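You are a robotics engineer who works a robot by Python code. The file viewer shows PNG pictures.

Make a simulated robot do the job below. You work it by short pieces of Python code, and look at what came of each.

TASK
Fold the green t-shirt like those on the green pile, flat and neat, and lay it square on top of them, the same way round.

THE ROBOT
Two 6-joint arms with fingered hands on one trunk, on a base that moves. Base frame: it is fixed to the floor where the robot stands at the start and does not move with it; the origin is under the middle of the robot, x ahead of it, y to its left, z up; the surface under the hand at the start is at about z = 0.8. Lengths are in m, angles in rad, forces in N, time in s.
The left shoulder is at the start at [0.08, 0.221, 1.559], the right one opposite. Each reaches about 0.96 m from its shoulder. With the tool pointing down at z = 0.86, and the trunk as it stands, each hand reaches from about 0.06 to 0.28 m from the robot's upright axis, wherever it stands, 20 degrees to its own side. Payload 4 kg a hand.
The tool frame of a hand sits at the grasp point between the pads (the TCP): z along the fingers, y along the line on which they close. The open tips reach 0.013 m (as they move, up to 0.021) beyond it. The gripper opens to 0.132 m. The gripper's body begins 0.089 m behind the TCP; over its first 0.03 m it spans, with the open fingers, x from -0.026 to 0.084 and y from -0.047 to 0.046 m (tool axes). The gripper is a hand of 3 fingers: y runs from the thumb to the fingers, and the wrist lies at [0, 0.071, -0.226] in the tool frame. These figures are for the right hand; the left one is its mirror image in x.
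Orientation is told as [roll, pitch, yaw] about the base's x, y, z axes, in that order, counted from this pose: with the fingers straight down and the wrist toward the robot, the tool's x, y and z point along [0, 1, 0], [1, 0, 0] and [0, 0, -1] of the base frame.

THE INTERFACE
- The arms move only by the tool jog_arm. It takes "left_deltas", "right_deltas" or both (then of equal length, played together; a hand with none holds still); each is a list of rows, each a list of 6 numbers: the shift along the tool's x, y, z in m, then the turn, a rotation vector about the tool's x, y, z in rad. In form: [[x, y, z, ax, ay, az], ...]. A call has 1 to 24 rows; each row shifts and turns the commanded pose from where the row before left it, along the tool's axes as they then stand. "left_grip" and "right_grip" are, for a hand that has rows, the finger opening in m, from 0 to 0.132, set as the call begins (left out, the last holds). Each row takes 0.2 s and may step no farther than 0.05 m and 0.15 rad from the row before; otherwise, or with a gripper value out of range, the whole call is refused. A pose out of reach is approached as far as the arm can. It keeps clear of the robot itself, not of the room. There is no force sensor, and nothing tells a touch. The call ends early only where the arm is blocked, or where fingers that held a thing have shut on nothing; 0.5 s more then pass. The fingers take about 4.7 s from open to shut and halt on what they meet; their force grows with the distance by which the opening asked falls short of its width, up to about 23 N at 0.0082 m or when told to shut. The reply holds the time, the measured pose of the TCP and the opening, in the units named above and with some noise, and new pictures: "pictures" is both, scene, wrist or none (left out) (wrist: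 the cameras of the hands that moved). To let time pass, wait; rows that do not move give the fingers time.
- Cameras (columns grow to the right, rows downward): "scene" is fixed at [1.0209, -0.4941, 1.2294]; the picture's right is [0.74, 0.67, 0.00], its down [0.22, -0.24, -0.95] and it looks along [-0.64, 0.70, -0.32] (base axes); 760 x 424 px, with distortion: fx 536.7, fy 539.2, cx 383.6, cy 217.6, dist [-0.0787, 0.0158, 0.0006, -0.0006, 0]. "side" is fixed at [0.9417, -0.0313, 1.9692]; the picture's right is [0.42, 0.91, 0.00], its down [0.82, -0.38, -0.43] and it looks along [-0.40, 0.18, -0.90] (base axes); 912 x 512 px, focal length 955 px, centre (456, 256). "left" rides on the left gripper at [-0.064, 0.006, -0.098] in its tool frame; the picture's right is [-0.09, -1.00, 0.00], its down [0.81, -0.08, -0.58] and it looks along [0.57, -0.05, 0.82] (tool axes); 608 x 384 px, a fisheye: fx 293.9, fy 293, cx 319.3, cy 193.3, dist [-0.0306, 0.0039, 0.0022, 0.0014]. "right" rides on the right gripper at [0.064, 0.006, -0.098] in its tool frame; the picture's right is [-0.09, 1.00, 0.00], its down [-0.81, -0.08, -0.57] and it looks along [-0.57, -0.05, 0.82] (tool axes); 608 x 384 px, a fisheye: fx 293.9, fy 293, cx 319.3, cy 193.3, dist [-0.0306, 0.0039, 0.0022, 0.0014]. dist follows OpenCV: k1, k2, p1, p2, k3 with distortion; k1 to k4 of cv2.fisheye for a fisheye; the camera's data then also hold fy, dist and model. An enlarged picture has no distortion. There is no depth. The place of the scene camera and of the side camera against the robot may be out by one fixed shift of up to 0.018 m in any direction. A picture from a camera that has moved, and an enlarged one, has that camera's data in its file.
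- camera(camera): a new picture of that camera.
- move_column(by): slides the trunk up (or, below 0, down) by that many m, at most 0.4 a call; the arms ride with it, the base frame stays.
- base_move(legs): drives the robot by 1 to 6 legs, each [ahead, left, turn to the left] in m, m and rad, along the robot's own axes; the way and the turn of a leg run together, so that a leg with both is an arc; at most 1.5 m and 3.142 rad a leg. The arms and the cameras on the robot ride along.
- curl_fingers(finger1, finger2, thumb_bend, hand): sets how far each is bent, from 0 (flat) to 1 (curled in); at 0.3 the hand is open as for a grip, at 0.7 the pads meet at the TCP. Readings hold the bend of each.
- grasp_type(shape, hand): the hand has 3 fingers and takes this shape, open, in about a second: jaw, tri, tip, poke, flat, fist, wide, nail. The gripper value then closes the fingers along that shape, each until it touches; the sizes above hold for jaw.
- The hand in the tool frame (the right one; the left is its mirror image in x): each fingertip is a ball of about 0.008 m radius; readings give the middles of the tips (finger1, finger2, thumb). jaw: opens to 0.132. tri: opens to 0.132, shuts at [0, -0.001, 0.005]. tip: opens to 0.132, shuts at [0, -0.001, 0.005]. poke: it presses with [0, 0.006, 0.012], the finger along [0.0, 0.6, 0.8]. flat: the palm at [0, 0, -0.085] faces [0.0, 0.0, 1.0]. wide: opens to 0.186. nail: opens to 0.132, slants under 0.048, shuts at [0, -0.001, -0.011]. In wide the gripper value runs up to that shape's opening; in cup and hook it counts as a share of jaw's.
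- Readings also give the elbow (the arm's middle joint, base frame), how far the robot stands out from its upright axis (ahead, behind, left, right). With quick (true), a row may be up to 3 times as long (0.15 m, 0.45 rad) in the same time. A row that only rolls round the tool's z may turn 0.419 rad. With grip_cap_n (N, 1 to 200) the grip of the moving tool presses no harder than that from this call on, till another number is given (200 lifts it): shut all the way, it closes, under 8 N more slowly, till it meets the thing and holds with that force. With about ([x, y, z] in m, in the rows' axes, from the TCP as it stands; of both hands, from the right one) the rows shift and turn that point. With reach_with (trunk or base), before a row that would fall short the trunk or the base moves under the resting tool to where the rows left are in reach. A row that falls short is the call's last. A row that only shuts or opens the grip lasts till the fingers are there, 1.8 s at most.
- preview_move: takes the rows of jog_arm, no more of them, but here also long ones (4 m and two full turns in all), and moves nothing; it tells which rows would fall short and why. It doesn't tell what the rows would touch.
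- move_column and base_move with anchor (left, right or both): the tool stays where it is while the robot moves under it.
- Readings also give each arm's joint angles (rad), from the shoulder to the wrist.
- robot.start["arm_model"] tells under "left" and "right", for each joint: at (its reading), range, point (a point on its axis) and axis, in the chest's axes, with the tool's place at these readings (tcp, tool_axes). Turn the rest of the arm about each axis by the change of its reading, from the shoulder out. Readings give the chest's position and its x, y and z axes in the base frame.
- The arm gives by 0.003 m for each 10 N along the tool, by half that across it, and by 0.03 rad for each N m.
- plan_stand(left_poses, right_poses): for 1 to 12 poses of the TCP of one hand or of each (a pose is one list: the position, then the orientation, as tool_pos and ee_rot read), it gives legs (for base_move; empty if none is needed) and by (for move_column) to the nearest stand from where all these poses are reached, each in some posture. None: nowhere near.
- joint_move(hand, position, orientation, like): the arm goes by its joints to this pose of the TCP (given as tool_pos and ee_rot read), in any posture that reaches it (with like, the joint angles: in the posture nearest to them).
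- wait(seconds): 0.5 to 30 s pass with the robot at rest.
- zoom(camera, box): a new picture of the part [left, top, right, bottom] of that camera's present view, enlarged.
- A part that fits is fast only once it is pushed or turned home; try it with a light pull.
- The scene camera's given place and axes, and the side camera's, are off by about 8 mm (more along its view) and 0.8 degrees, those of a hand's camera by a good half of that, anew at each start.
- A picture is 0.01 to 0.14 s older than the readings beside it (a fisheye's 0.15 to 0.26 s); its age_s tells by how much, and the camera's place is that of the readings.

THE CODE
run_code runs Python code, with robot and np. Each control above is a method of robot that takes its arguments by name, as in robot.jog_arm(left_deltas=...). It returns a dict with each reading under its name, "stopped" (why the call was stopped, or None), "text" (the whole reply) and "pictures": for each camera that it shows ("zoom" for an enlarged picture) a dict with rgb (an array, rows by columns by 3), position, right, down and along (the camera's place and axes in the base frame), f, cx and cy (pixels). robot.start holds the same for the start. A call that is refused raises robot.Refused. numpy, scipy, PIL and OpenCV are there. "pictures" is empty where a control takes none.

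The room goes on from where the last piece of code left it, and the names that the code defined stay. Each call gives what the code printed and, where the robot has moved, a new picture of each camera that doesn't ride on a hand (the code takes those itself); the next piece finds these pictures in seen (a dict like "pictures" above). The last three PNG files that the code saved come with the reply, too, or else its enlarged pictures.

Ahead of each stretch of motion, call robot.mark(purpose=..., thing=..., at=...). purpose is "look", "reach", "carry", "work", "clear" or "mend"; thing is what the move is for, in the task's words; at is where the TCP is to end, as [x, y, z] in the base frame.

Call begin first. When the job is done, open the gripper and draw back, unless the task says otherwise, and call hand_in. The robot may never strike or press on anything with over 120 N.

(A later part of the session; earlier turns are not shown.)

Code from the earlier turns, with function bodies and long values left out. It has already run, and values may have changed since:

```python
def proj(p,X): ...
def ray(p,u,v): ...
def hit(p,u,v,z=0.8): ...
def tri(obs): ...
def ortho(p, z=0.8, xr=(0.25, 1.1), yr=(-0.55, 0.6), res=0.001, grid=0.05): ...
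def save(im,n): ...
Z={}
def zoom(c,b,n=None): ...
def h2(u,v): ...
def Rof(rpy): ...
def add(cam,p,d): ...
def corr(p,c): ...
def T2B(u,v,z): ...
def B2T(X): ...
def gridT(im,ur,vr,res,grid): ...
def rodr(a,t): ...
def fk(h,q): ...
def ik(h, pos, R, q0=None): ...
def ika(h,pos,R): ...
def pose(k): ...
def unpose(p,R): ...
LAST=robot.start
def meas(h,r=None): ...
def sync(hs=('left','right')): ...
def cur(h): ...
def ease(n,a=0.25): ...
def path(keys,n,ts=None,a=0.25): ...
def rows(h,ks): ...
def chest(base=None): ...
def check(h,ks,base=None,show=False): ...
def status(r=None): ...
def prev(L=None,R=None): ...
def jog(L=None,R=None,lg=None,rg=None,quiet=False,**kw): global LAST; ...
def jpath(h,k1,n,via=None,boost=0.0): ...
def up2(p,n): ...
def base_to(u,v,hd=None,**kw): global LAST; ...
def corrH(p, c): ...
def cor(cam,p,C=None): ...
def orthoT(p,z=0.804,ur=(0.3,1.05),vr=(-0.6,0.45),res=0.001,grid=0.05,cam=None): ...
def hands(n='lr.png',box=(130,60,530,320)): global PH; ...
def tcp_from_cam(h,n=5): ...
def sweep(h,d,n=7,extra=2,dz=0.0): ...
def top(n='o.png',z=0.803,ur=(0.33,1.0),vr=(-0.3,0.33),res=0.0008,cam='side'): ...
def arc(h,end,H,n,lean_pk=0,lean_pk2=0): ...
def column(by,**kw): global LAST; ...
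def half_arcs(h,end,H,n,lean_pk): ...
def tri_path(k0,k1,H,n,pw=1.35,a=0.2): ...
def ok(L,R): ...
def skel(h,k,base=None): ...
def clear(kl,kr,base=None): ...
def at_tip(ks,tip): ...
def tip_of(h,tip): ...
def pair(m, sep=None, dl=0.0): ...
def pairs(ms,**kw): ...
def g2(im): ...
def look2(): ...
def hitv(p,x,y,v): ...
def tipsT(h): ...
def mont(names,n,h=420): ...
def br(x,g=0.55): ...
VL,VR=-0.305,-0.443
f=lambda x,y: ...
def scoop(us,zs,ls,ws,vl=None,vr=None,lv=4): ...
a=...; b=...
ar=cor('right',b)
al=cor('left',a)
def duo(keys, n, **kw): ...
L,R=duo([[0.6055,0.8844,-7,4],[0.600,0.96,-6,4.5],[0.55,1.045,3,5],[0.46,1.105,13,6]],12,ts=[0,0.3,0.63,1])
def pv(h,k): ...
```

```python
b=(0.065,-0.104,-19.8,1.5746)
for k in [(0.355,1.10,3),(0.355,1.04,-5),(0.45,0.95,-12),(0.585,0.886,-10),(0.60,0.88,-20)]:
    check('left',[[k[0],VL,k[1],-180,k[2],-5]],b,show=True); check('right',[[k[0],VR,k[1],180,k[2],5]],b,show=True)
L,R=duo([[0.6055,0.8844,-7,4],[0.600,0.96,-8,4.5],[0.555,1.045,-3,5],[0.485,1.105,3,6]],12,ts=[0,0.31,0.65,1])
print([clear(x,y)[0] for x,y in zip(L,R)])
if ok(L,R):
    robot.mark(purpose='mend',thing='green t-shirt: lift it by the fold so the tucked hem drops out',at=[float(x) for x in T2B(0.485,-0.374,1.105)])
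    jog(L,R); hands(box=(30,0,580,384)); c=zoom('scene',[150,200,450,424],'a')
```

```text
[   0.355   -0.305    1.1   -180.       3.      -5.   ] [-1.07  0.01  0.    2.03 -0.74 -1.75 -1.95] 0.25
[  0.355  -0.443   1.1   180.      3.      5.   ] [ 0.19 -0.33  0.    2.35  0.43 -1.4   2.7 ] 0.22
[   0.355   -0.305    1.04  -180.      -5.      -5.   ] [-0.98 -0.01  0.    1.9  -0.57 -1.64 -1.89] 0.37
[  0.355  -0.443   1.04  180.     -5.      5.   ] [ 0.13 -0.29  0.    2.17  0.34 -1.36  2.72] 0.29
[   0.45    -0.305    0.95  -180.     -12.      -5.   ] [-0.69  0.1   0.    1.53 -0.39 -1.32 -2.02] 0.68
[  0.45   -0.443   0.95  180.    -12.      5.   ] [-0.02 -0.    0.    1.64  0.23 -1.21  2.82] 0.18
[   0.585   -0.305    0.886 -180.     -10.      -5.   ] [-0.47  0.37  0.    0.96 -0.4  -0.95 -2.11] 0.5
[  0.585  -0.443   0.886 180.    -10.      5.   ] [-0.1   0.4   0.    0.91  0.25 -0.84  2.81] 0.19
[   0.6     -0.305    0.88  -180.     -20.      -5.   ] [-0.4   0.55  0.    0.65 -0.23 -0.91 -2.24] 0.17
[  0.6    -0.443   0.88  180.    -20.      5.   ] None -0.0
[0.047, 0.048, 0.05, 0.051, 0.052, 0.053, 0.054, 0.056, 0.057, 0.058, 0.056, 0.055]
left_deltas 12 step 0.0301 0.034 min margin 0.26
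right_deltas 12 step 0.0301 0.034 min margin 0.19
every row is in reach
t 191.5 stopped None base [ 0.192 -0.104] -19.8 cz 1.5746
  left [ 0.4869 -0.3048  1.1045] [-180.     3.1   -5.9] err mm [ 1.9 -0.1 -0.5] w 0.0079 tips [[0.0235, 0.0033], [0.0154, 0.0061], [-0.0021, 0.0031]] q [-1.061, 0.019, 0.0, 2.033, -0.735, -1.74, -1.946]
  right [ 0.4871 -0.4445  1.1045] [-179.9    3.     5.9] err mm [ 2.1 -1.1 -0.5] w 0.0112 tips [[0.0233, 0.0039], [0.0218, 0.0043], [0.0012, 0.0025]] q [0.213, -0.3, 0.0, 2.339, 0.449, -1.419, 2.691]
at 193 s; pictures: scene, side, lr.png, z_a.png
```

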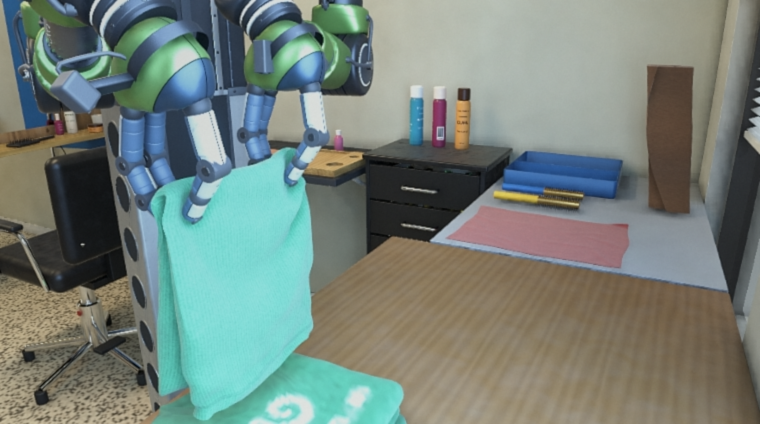

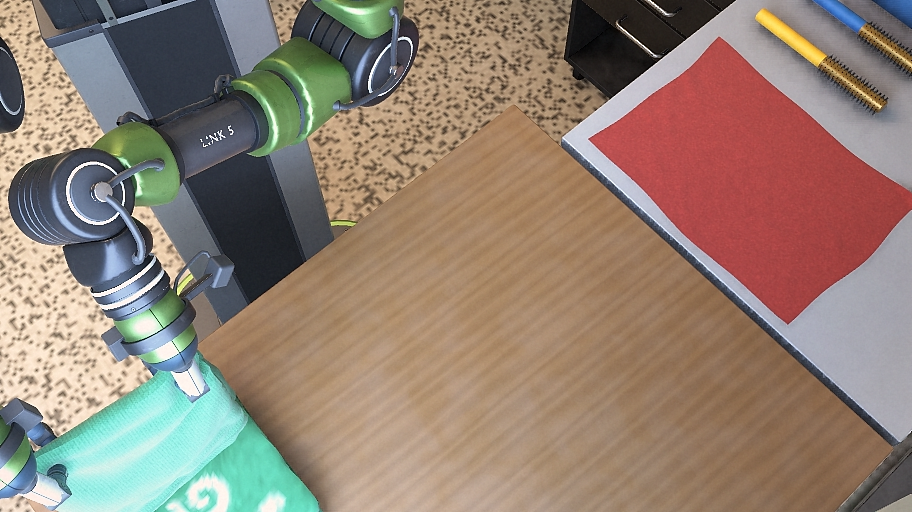

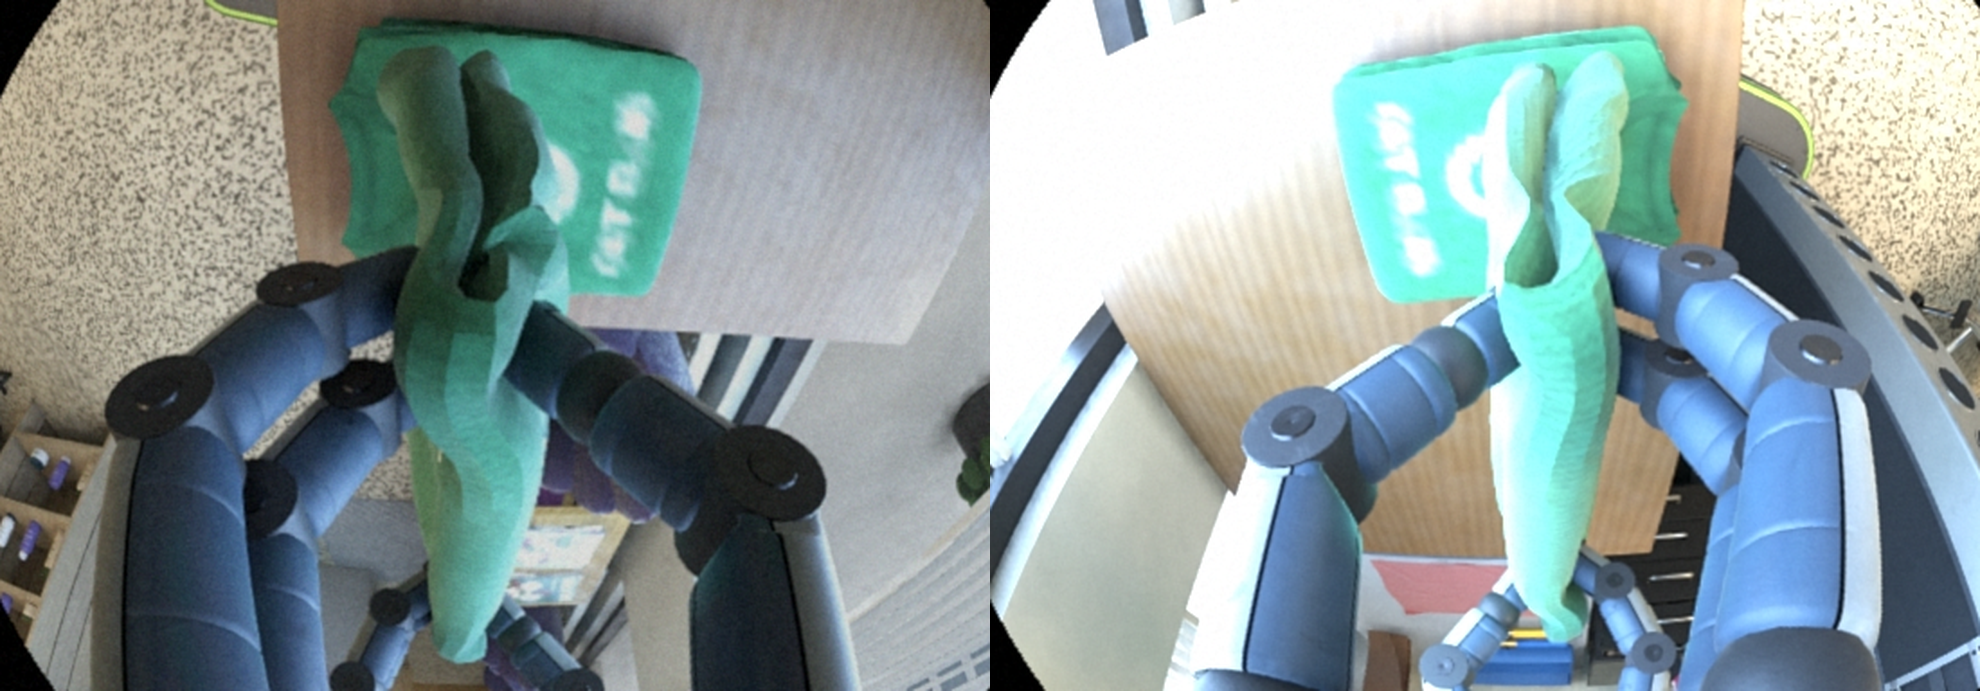

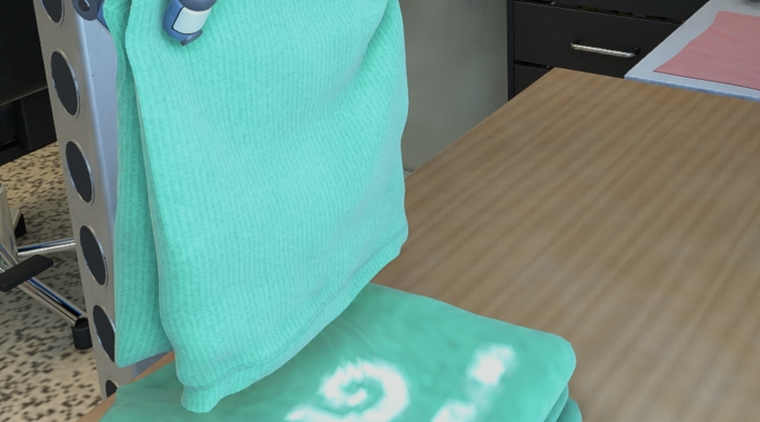

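```python
c=zoom('scene',[150,300,330,424],'a')
d=zoom('side',[150,380,280,480],'s')
p=cor('scene',robot.camera(camera='scene')['pictures']['scene'])
for nm,(x,y) in dict(hemR=(197,418),shoulderR=(160,394),foldR=(152,197)).items():
    print(nm,[hitv(p,x,y,v).round(3) for v in(-0.465,-0.475)])
print('hemL',[hitv(p,311,333,v).round(3) for v in(-0.272,-0.282)])
a=zoom('left',[215,5,355,145]); b=zoom('right',[280,5,420,145])
save(np.hstack([br(a['rgb'],0.6),g2(b['rgb'])]),'a.png')
```

```text
hemR [array([ 0.48 , -0.465,  0.902]), array([ 0.491, -0.475,  0.913])]
shoulderR [array([ 0.432, -0.465,  0.913]), array([ 0.445, -0.475,  0.924])]
foldR [array([ 0.464, -0.465,  1.12 ]), array([ 0.477, -0.475,  1.124])]
hemL [array([ 0.483, -0.272,  0.893]), array([ 0.49 , -0.282,  0.9  ])]
at 193 s; pictures: z_a.png, z_s.png, a.png
```

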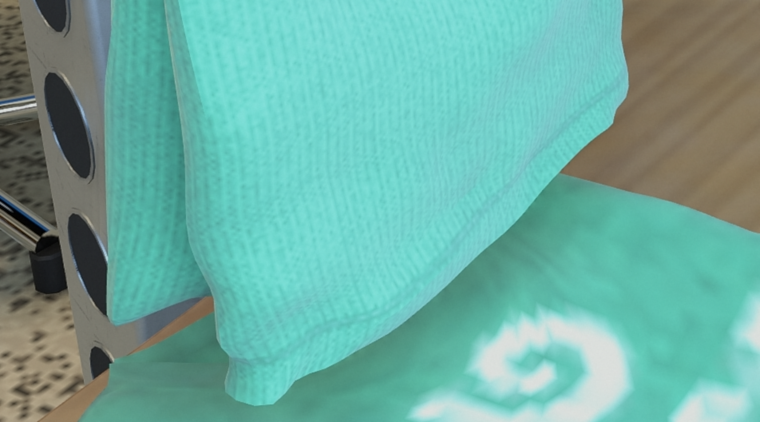

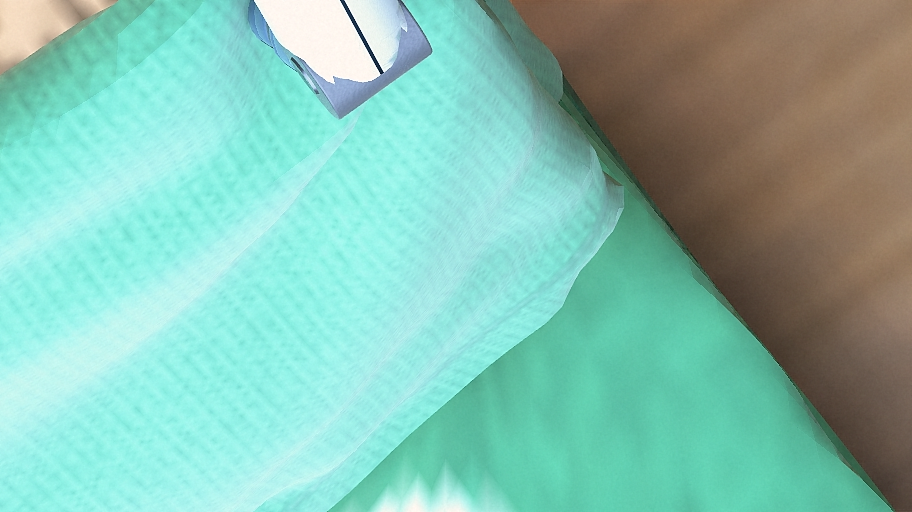

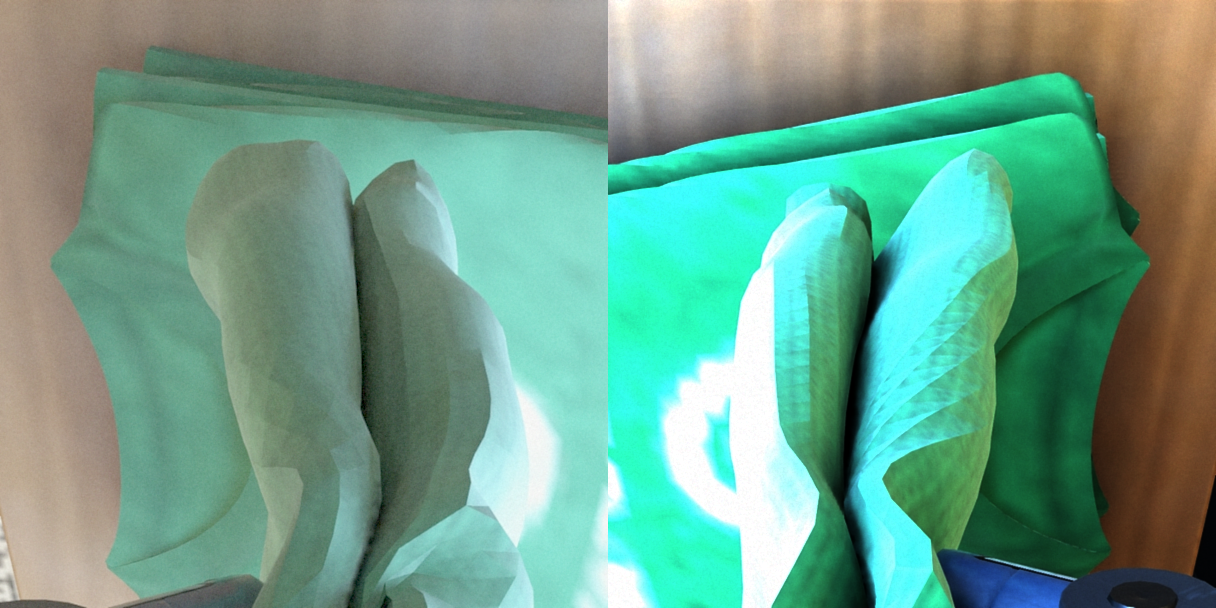

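```python
robot.mark(purpose='carry',thing='folded green t-shirt onto the green pile',at=[float(x) for x in T2B(0.595,-0.374,0.886)])
base_to(0.060,-0.104,-19.8)
hands(box=(30,0,580,384)); c=zoom('scene',[40,200,340,424],'a')
print(cur('left').round(4),cur('right').round(4))
```

```text
leg [-0.125 -0.045  0.001]
t 195.2 stopped None base [ 0.067 -0.097] -19.8 cz 1.5746
  left [ 0.3605 -0.3058  1.1039] [179.9   2.9  -5.8] err mm [0. 0. 0.] w 0.0079 tips [[0.0235, 0.0033], [0.0154, 0.0061], [-0.0021, 0.0031]] q [-1.059, 0.019, 0.0, 2.033, -0.733, -1.74, -1.948]
  right [ 0.3605 -0.4455  1.1038] [-180.     2.9    5.9] err mm [0. 0. 0.] w 0.0112 tips [[0.0233, 0.0039], [0.0218, 0.0043], [0.0012, 0.0025]] q [0.213, -0.3, 0.0, 2.337, 0.449, -1.419, 2.691]
[  0.3605  -0.3058   1.1039 179.9067   2.9127  -5.7916] [   0.3605   -0.4455    1.1038 -179.9783    2.9199    5.9026]
at 198 s; pictures: scene, side, lr.png, z_a.png
```

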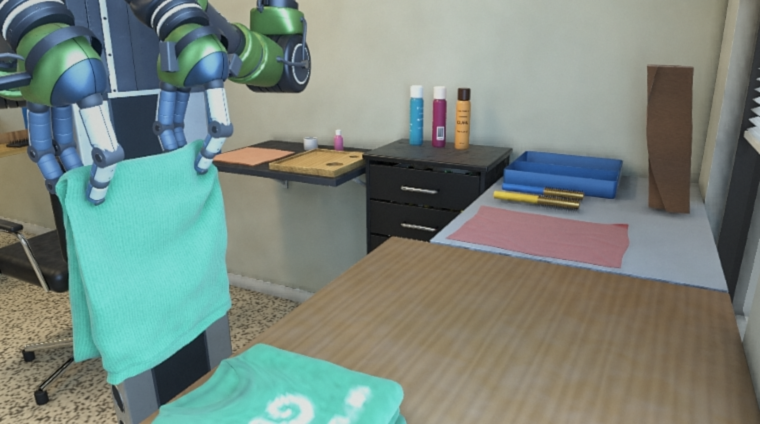

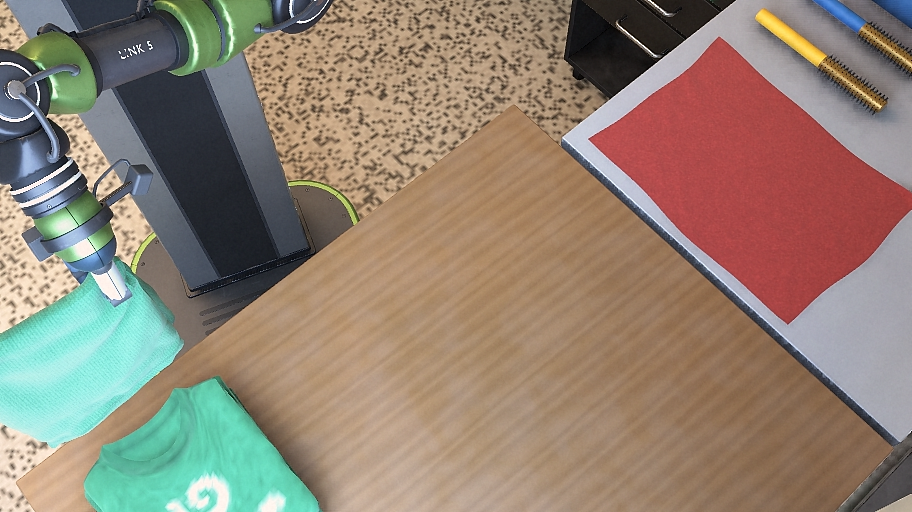

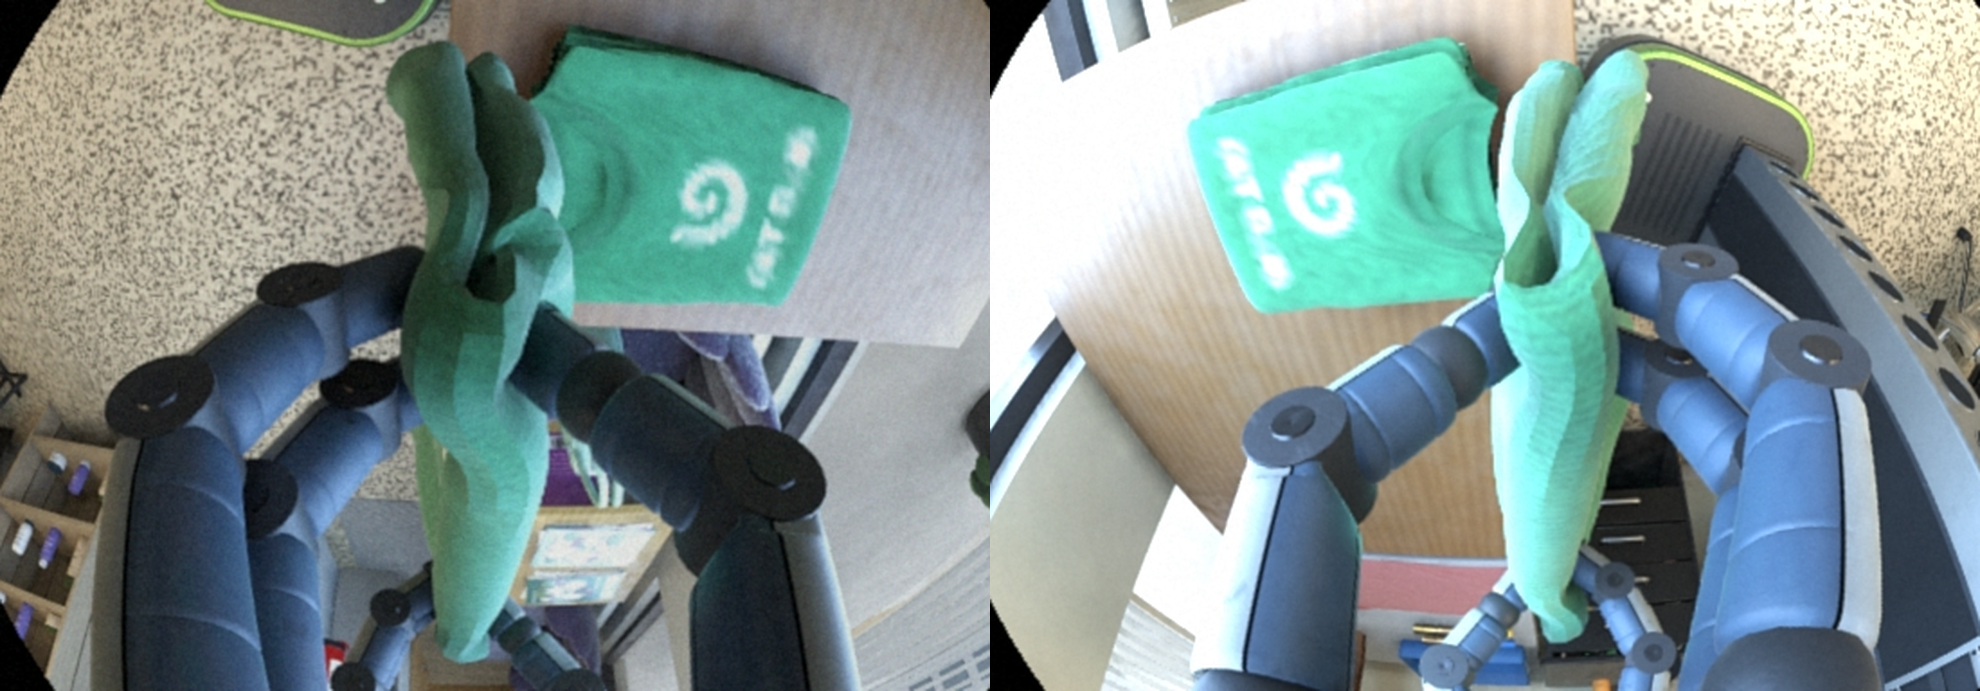

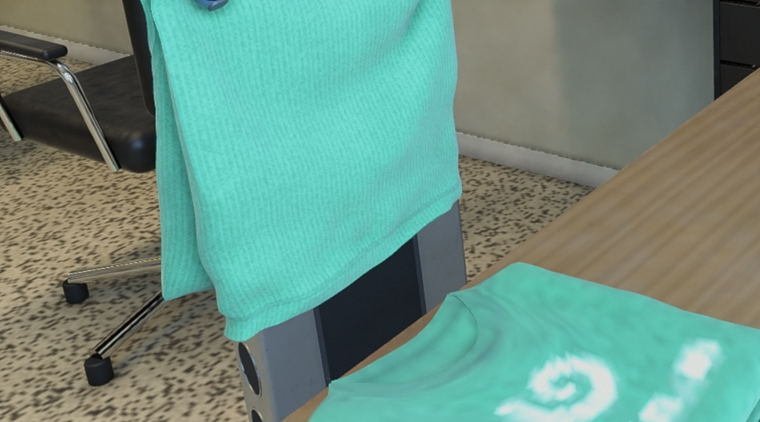

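```python
L,R=duo([[0.3605,1.104,2.9,5.85,-0.0015],[0.367,1.05,-3,5.5,-0.001],[0.43,1.012,-10,5,0],[0.505,0.96,-13,4.5,0],[0.555,0.915,-12,4,0],[0.586,0.890,-10,4,0]],16,a=0.2)
print([clear(x,y)[0] for x,y in zip(L,R)]); print(L[:,[0,2,4]].round(3).tolist())
if ok(L,R):
    jog(L,R); hands(box=(30,0,580,384)); c=zoom('scene',[130,290,450,424],'a'); c=zoom('side',[70,360,340,512],'s')
```

```text
[0.054, 0.054, 0.054, 0.055, 0.055, 0.056, 0.057, 0.057, 0.056, 0.055, 0.054, 0.053, 0.049, 0.047, 0.047, 0.047]
[[0.361, 1.1, 2.565], [0.361, 1.091, 1.639], [0.362, 1.078, 0.341], [0.364, 1.065, -1.037], [0.366, 1.054, -2.416], [0.369, 1.045, -3.795], [0.377, 1.038, -5.173], [0.388, 1.033, -6.552], [0.403, 1.026, -7.931], [0.42, 1.018, -9.309], [0.441, 1.005, -10.809], [0.475, 0.982, -12.508], [0.528, 0.94, -12.695], [0.572, 0.901, -11.261], [0.585, 0.891, -10.335], [0.586, 0.89, -10.0]]
left_deltas 16 step 0.0677 0.03 min margin 0.27
right_deltas 16 step 0.0677 0.03 min margin 0.15
every row is in reach
at 198 s; pictures: scene, side
```

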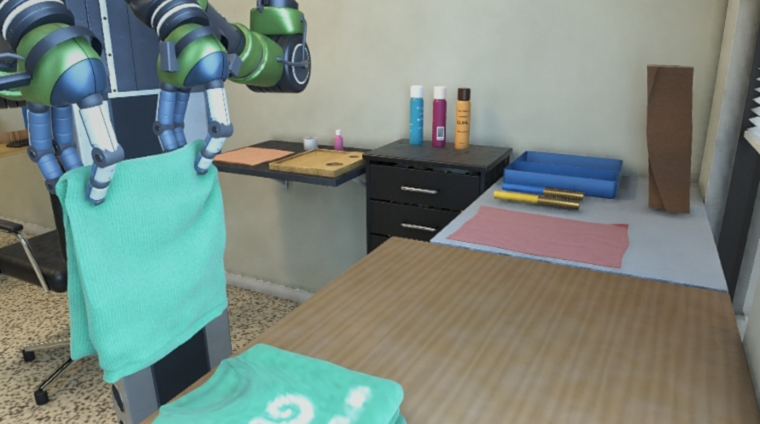

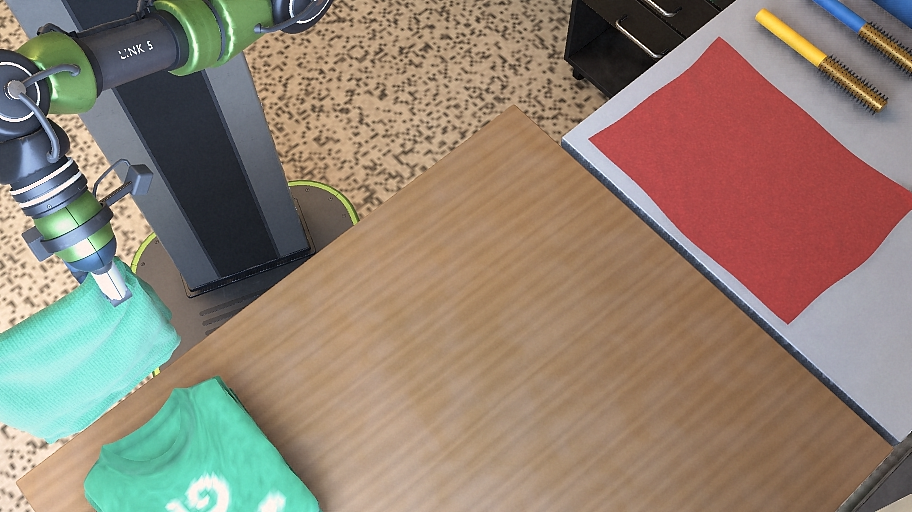

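```python
K=np.array([[0.3605,1.104,2.9,5.85,-0.0015],[0.367,1.05,-3,5.5,-0.001],[0.43,1.012,-10,5,0],[0.505,0.96,-13,4.5,0],[0.555,0.915,-12,4,0],[0.586,0.890,-10,4,0]])
def arc(K): d=np.linalg.norm(np.diff(np.array(K)[:,:2],axis=0),axis=1); return np.r_[0,np.cumsum(d)]/d.sum()
L,R=duo(K,17,a=0.25,ts=arc(K))
print(L[:,[0,2,4]].round(3).tolist())
if ok(L,R):
    jog(L,R); hands(box=(30,0,580,384)); c=zoom('scene',[130,290,450,424],'a'); c=zoom('side',[70,360,340,512],'s')
```

```text
[[0.361, 1.099, 2.411], [0.361, 1.085, 1.027], [0.364, 1.066, -1.009], [0.368, 1.048, -3.354], [0.383, 1.034, -5.907], [0.407, 1.023, -8.308], [0.43, 1.012, -10.004], [0.45, 0.999, -11.138], [0.469, 0.986, -12.114], [0.488, 0.973, -12.782], [0.507, 0.958, -12.998], [0.524, 0.943, -12.817], [0.542, 0.927, -12.409], [0.558, 0.912, -11.872], [0.573, 0.9, -11.015], [0.583, 0.893, -10.272], [0.586, 0.89, -10.0]]
left_deltas 17 step 0.0263 0.045 min margin 0.27
right_deltas 17 step 0.0263 0.045 min margin 0.14
every row is in reach
t 202.4 stopped None base [ 0.067 -0.097] -19.8 cz 1.5746
  left [ 0.5846 -0.3039  0.8911] [179.9 -10.   -3.9] err mm [-1.4  0.8  1.1] w 0.0079 tips [[0.0235, 0.0033], [0.0154, 0.0061], [-0.0021, 0.0031]] q [-0.483, 0.372, 0.0, 0.976, -0.415, -0.976, -2.112]
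  right [ 0.5845 -0.4434  0.8904] [-180.   -10.1    3.8] err mm [-1.5  0.   0.4] w 0.0112 tips [[0.0233, 0.0039], [0.0218, 0.0043], [0.0016, 0.001]] q [-0.103, 0.387, 0.0, 0.949, 0.227, -0.85, 2.819]
at 205 s; pictures: scene, side, lr.png, z_a.png, z_s.png
```

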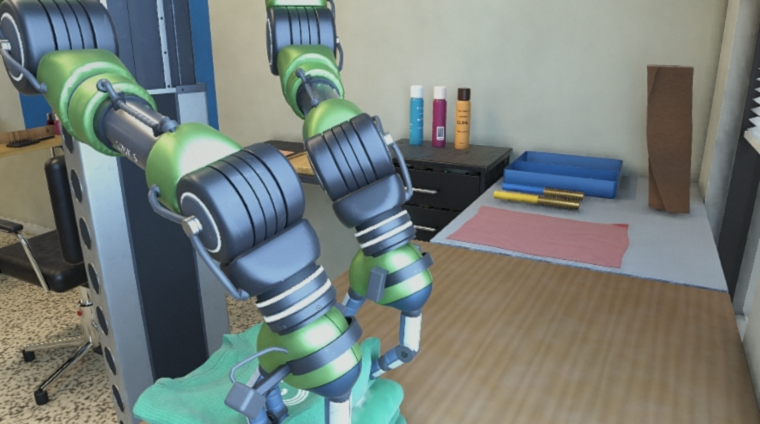

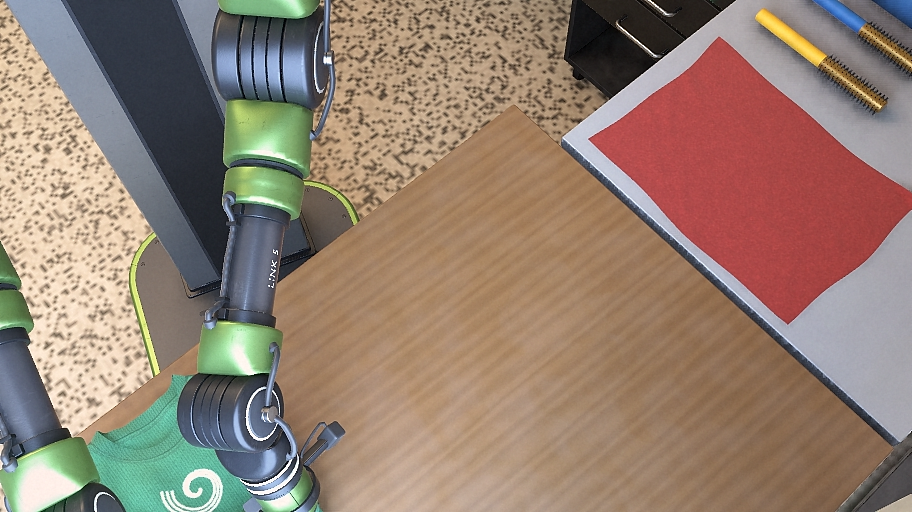

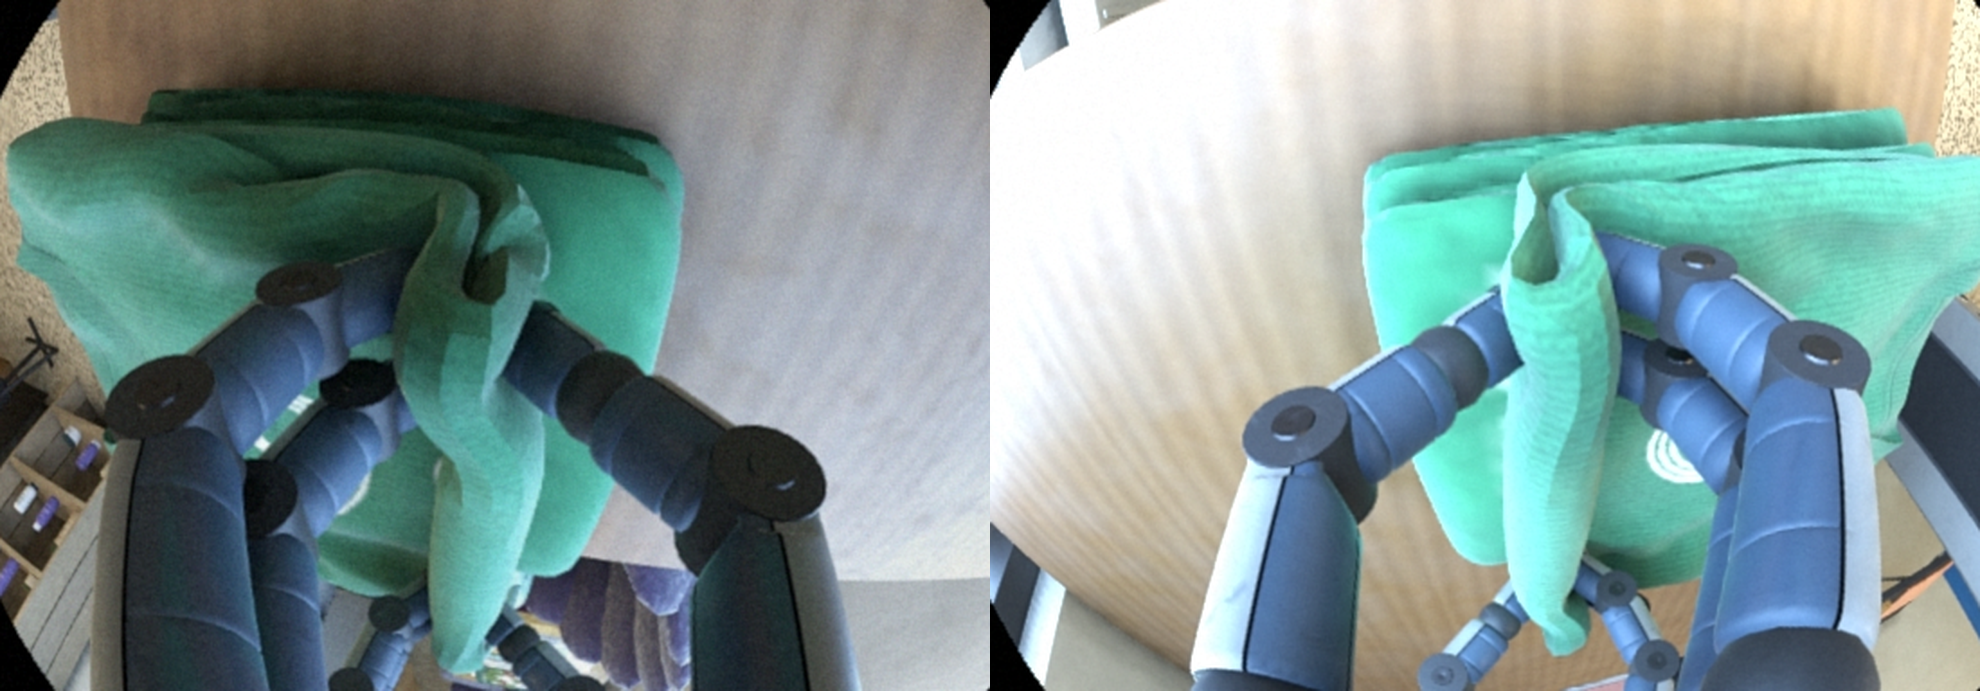

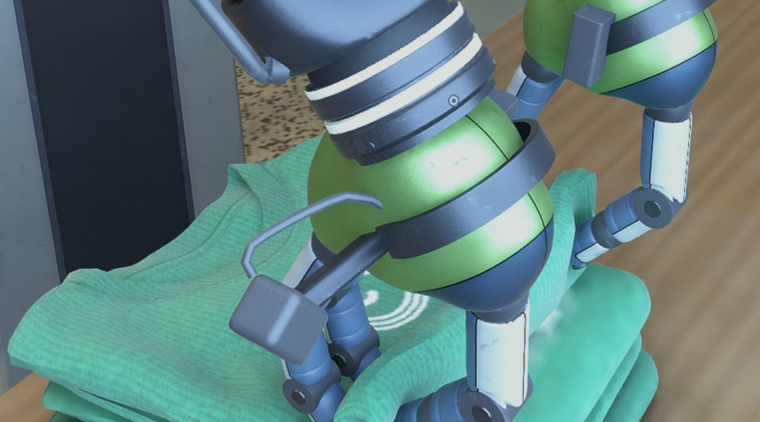

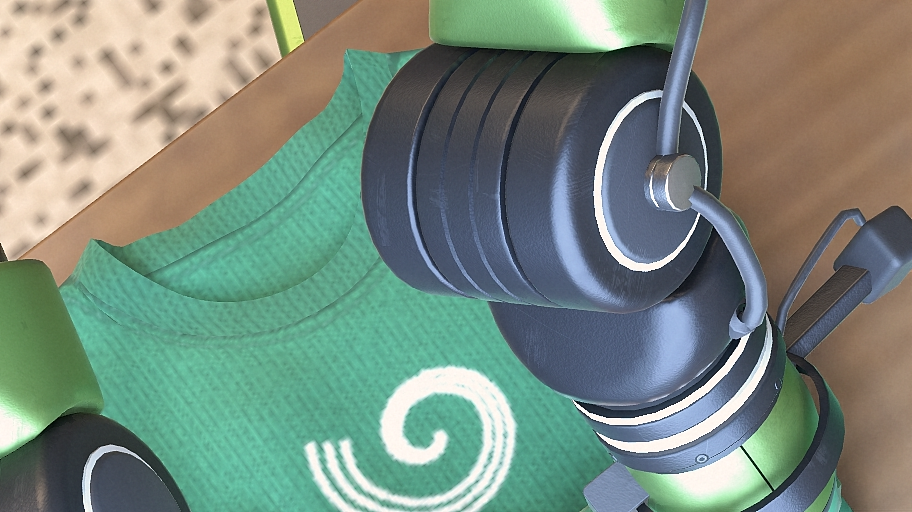

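```python
ps_=cor('side',Z['s']); pc=cor('scene',Z['a'])
for nm,s_,c_ in [('tipL',(346,50),(229,164)),('tipR',(92,239),(68,270))]:
    X,e=tri([(ps_,*s_),(pc,*c_)]); print(nm,B2T(X).round(3),e)
X,e=tri([(ps_,415,445),(pc,370,297)]); print('spiral',B2T(X).round(3),e)
ims=[orthoT(PH[c],cam=c,z=0.878,ur=(0.33,0.70),vr=(-0.53,-0.22),res=0.0005) for c in('left','right')]
p=robot.camera(camera='side')['pictures']['side']
ims.append(orthoT(p,cam='side',z=0.885,ur=(0.33,0.70),vr=(-0.53,-0.22),res=0.0005))
save(np.hstack(ims),'o.png')
a=zoom('left',[20,30,260,200]); b=zoom('right',[380,30,607,200])
save(np.hstack([br(a['rgb'],0.6),g2(b['rgb'])]),'a.png')
c=zoom('scene',[125,370,235,424],'b')
```

```text
tipL [ 0.376 -0.314  0.885] [array([0.5, 0.2]), array([-0.3, -0.2])]
tipR [ 0.373 -0.42   0.884] [array([-1.7, -0.4]), array([1.3, 0.2])]
spiral [ 0.512 -0.375  0.884] [array([8. , 4.2]), array([-6.3, -2. ])]
at 205 s; pictures: o.png, a.png, z_b.png
```

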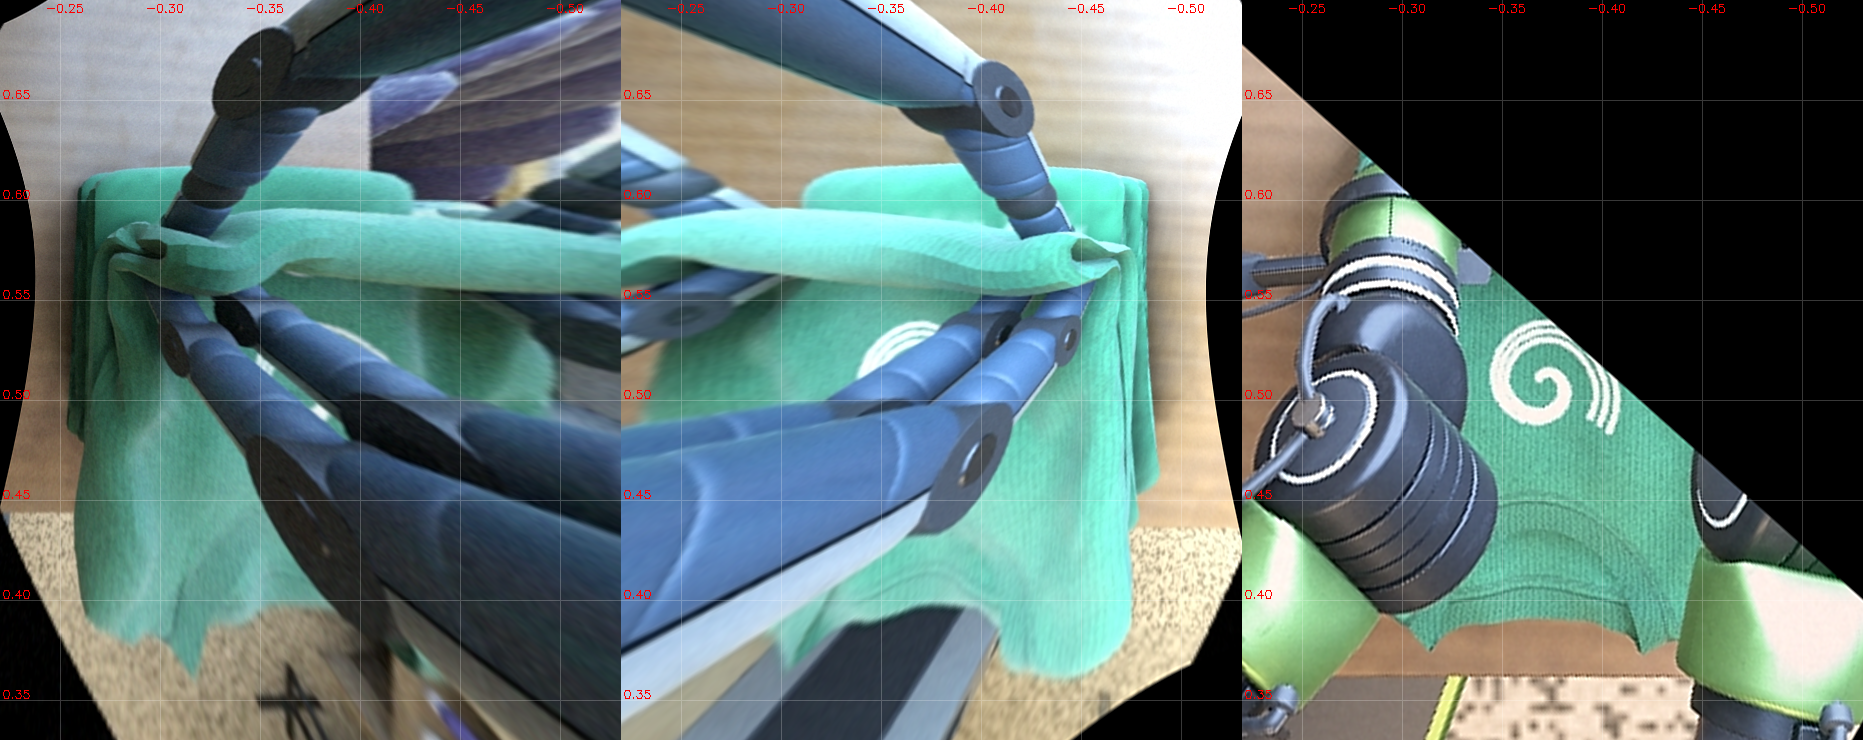

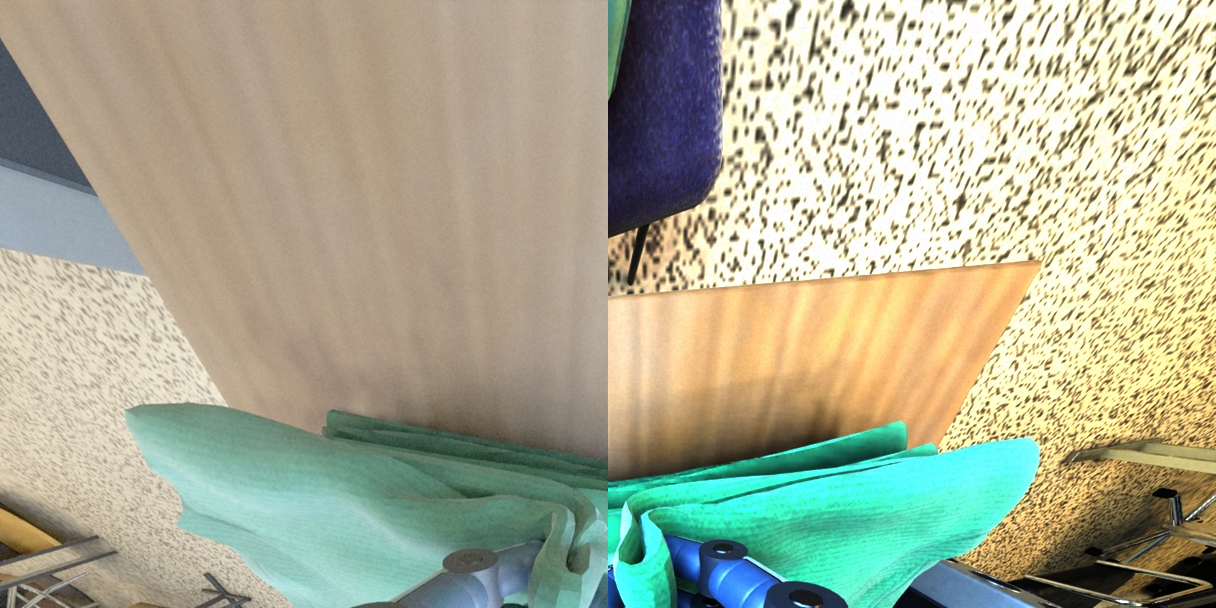

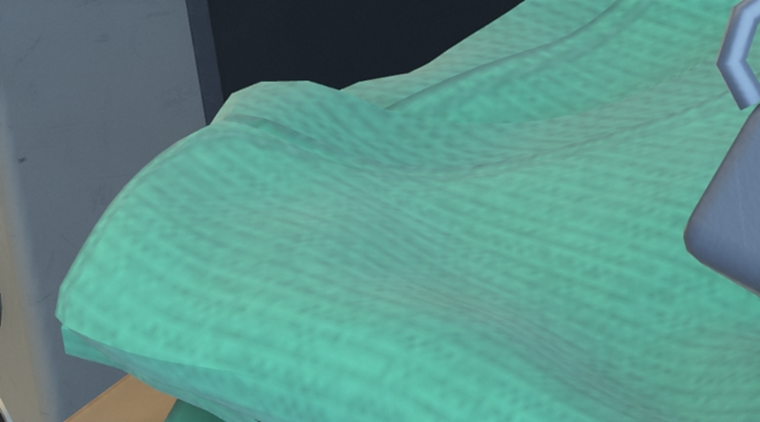

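```python
kl=cur('left'); kr=cur('right'); kl[3]=-180; kr[3]=180
L=path([kl,[0.5885,VL-0.0015,0.8855,-179,-11,-4]],4); R=path([kr,[0.594,VR-0.002,0.8855,181,-11,4]],4)
if ok(L,R):
    jog(L,R); print(tipsT('left'),tipsT('right'))
    c=zoom('scene',[130,290,450,424],'a'); c=zoom('side',[70,360,340,512],'s'); hands(box=(30,0,580,384))
```

```text
left_deltas 4 step 0.0016 0.007 min margin 0.42
right_deltas 4 step 0.0027 0.007 min margin 0.19
every row is in reach
t 206.0 stopped None base [ 0.067 -0.097] -19.8 cz 1.5746
  left [ 0.5879 -0.3064  0.8862] [-178.9  -10.8   -3.9] err mm [-0.6  0.1  0.7] w 0.0079 tips [[0.0235, 0.0033], [0.0154, 0.0061], [-0.0021, 0.0031]] q [-0.478, 0.405, 0.0, 0.911, -0.417, -0.965, -2.089]
  right [ 0.593  -0.4451  0.8865] [-179.2  -10.9    3.9] err mm [-1.  -0.1  1. ] w 0.011 tips [[0.0233, 0.0039], [0.0218, 0.0043], [0.0016, 0.001]] q [-0.101, 0.438, 0.0, 0.86, 0.243, -0.827, 2.791]
[[ 0.5639 -0.2954  0.8867]
 [ 0.572  -0.3193  0.884 ]
 [ 0.5894 -0.3067  0.8828]] [[ 0.5694 -0.4566  0.8863]
 [ 0.5707 -0.4329  0.8873]
 [ 0.5912 -0.4448  0.8858]]
at 206 s; pictures: scene, side, z_a.png, z_s.png, lr.png
```

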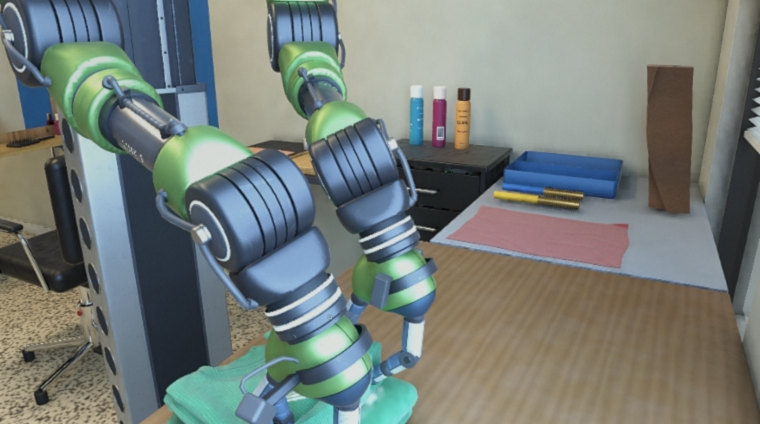

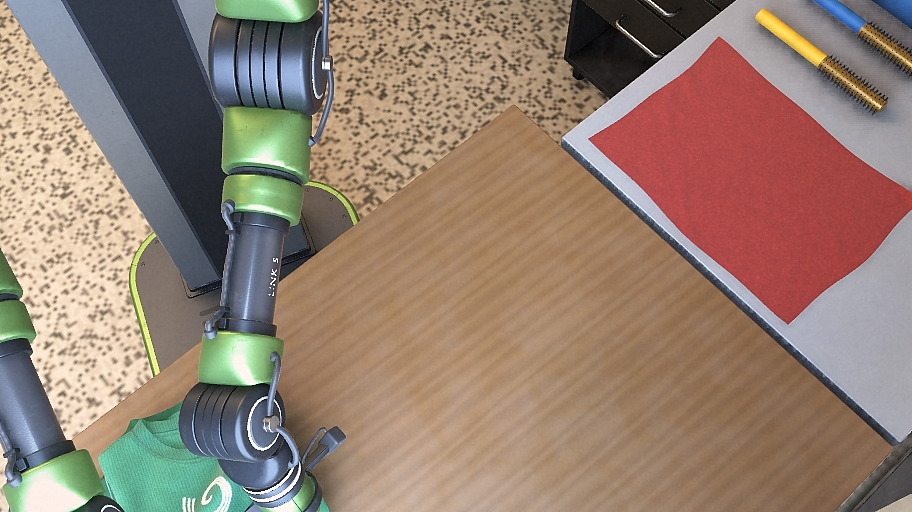

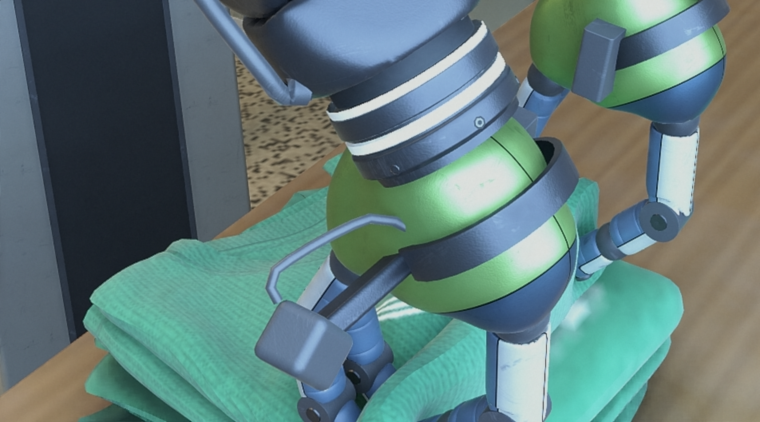

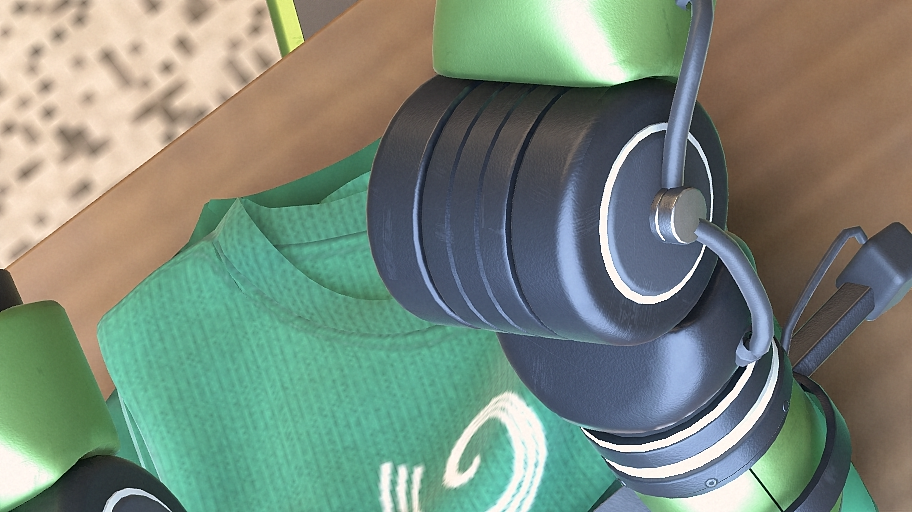

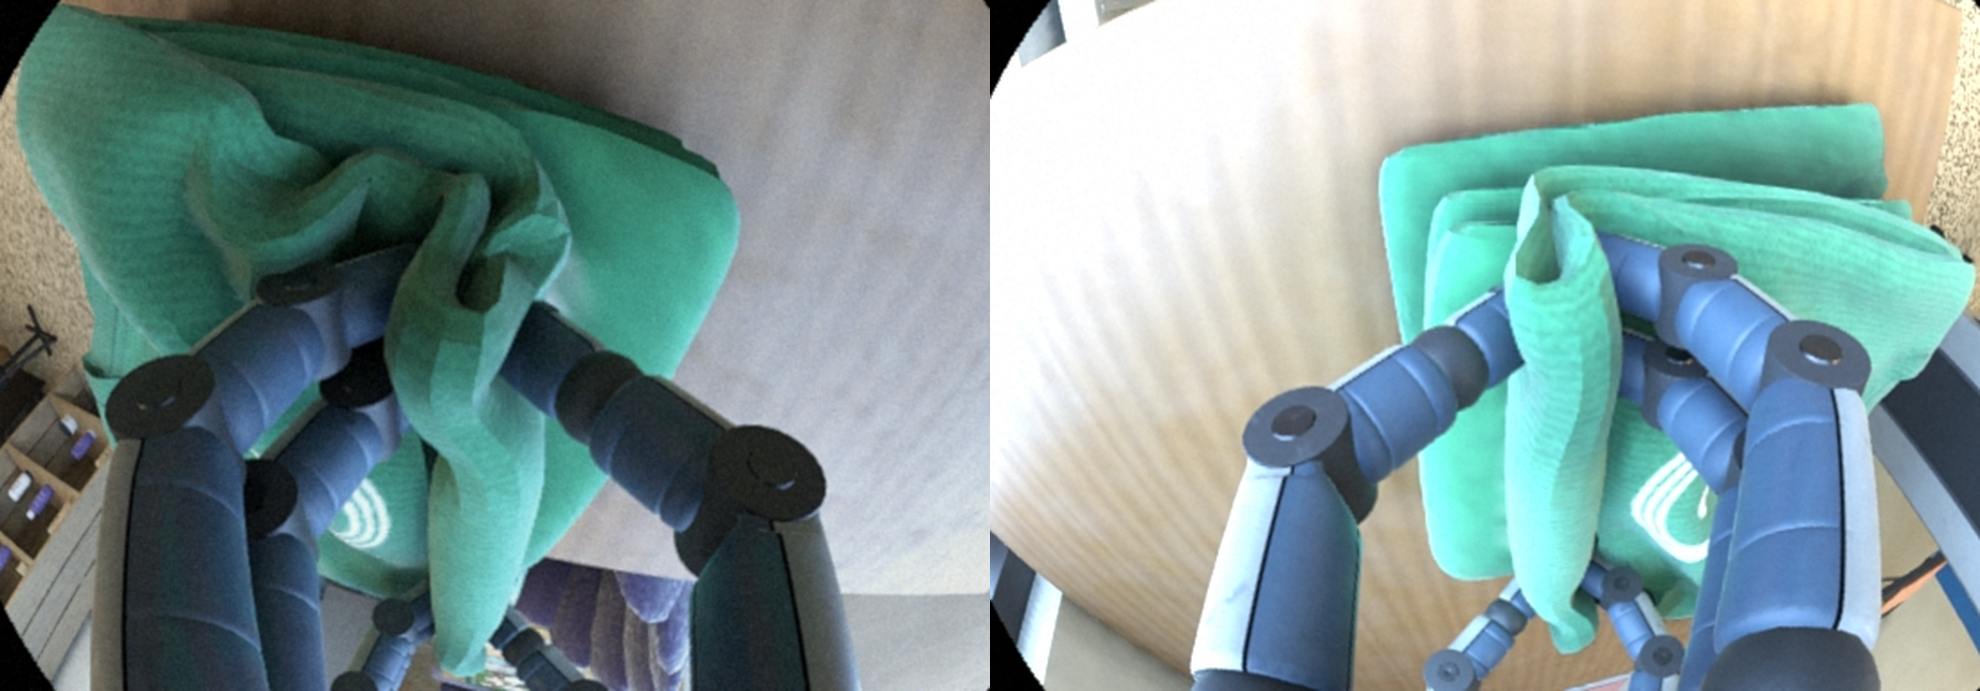

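```python
print(LAST['text'][:300])
p=robot.camera(camera='side')['pictures']['side']; p2=robot.camera(camera='scene')['pictures']['scene']
hands(box=(30,0,580,384))
ims=[orthoT(PH[c],cam=c,z=0.85,ur=(0.30,0.70),vr=(-0.55,-0.17),res=0.0006) for c in('left','right')]
ims.append(orthoT(p,cam='side',z=0.86,ur=(0.30,0.70),vr=(-0.55,-0.17),res=0.0006))
save(np.hstack(ims),'o.png')
c=zoom('side',[20,300,400,512],'s2')
```

```text
time_s: 206.0
left_tool_pos: [0.6514, -0.1234, 0.8862]
left_ee_rot: [0.065, -0.19, -2.829]
left_grip_width: 0.0079
left_shape: jaw
left_bend: [0.61, 0.65, 0.7]
left_fingertips: [[-0.0117, 0.0235, 0.0033], [0.0122, 0.0154, 0.0061], [0.0001, -0.0021, 0.0031]]
left_joint angles: [-0.478, 0.405, 0.0, 0.
at 206 s; pictures: lr.png, o.png, z_s2.png
```

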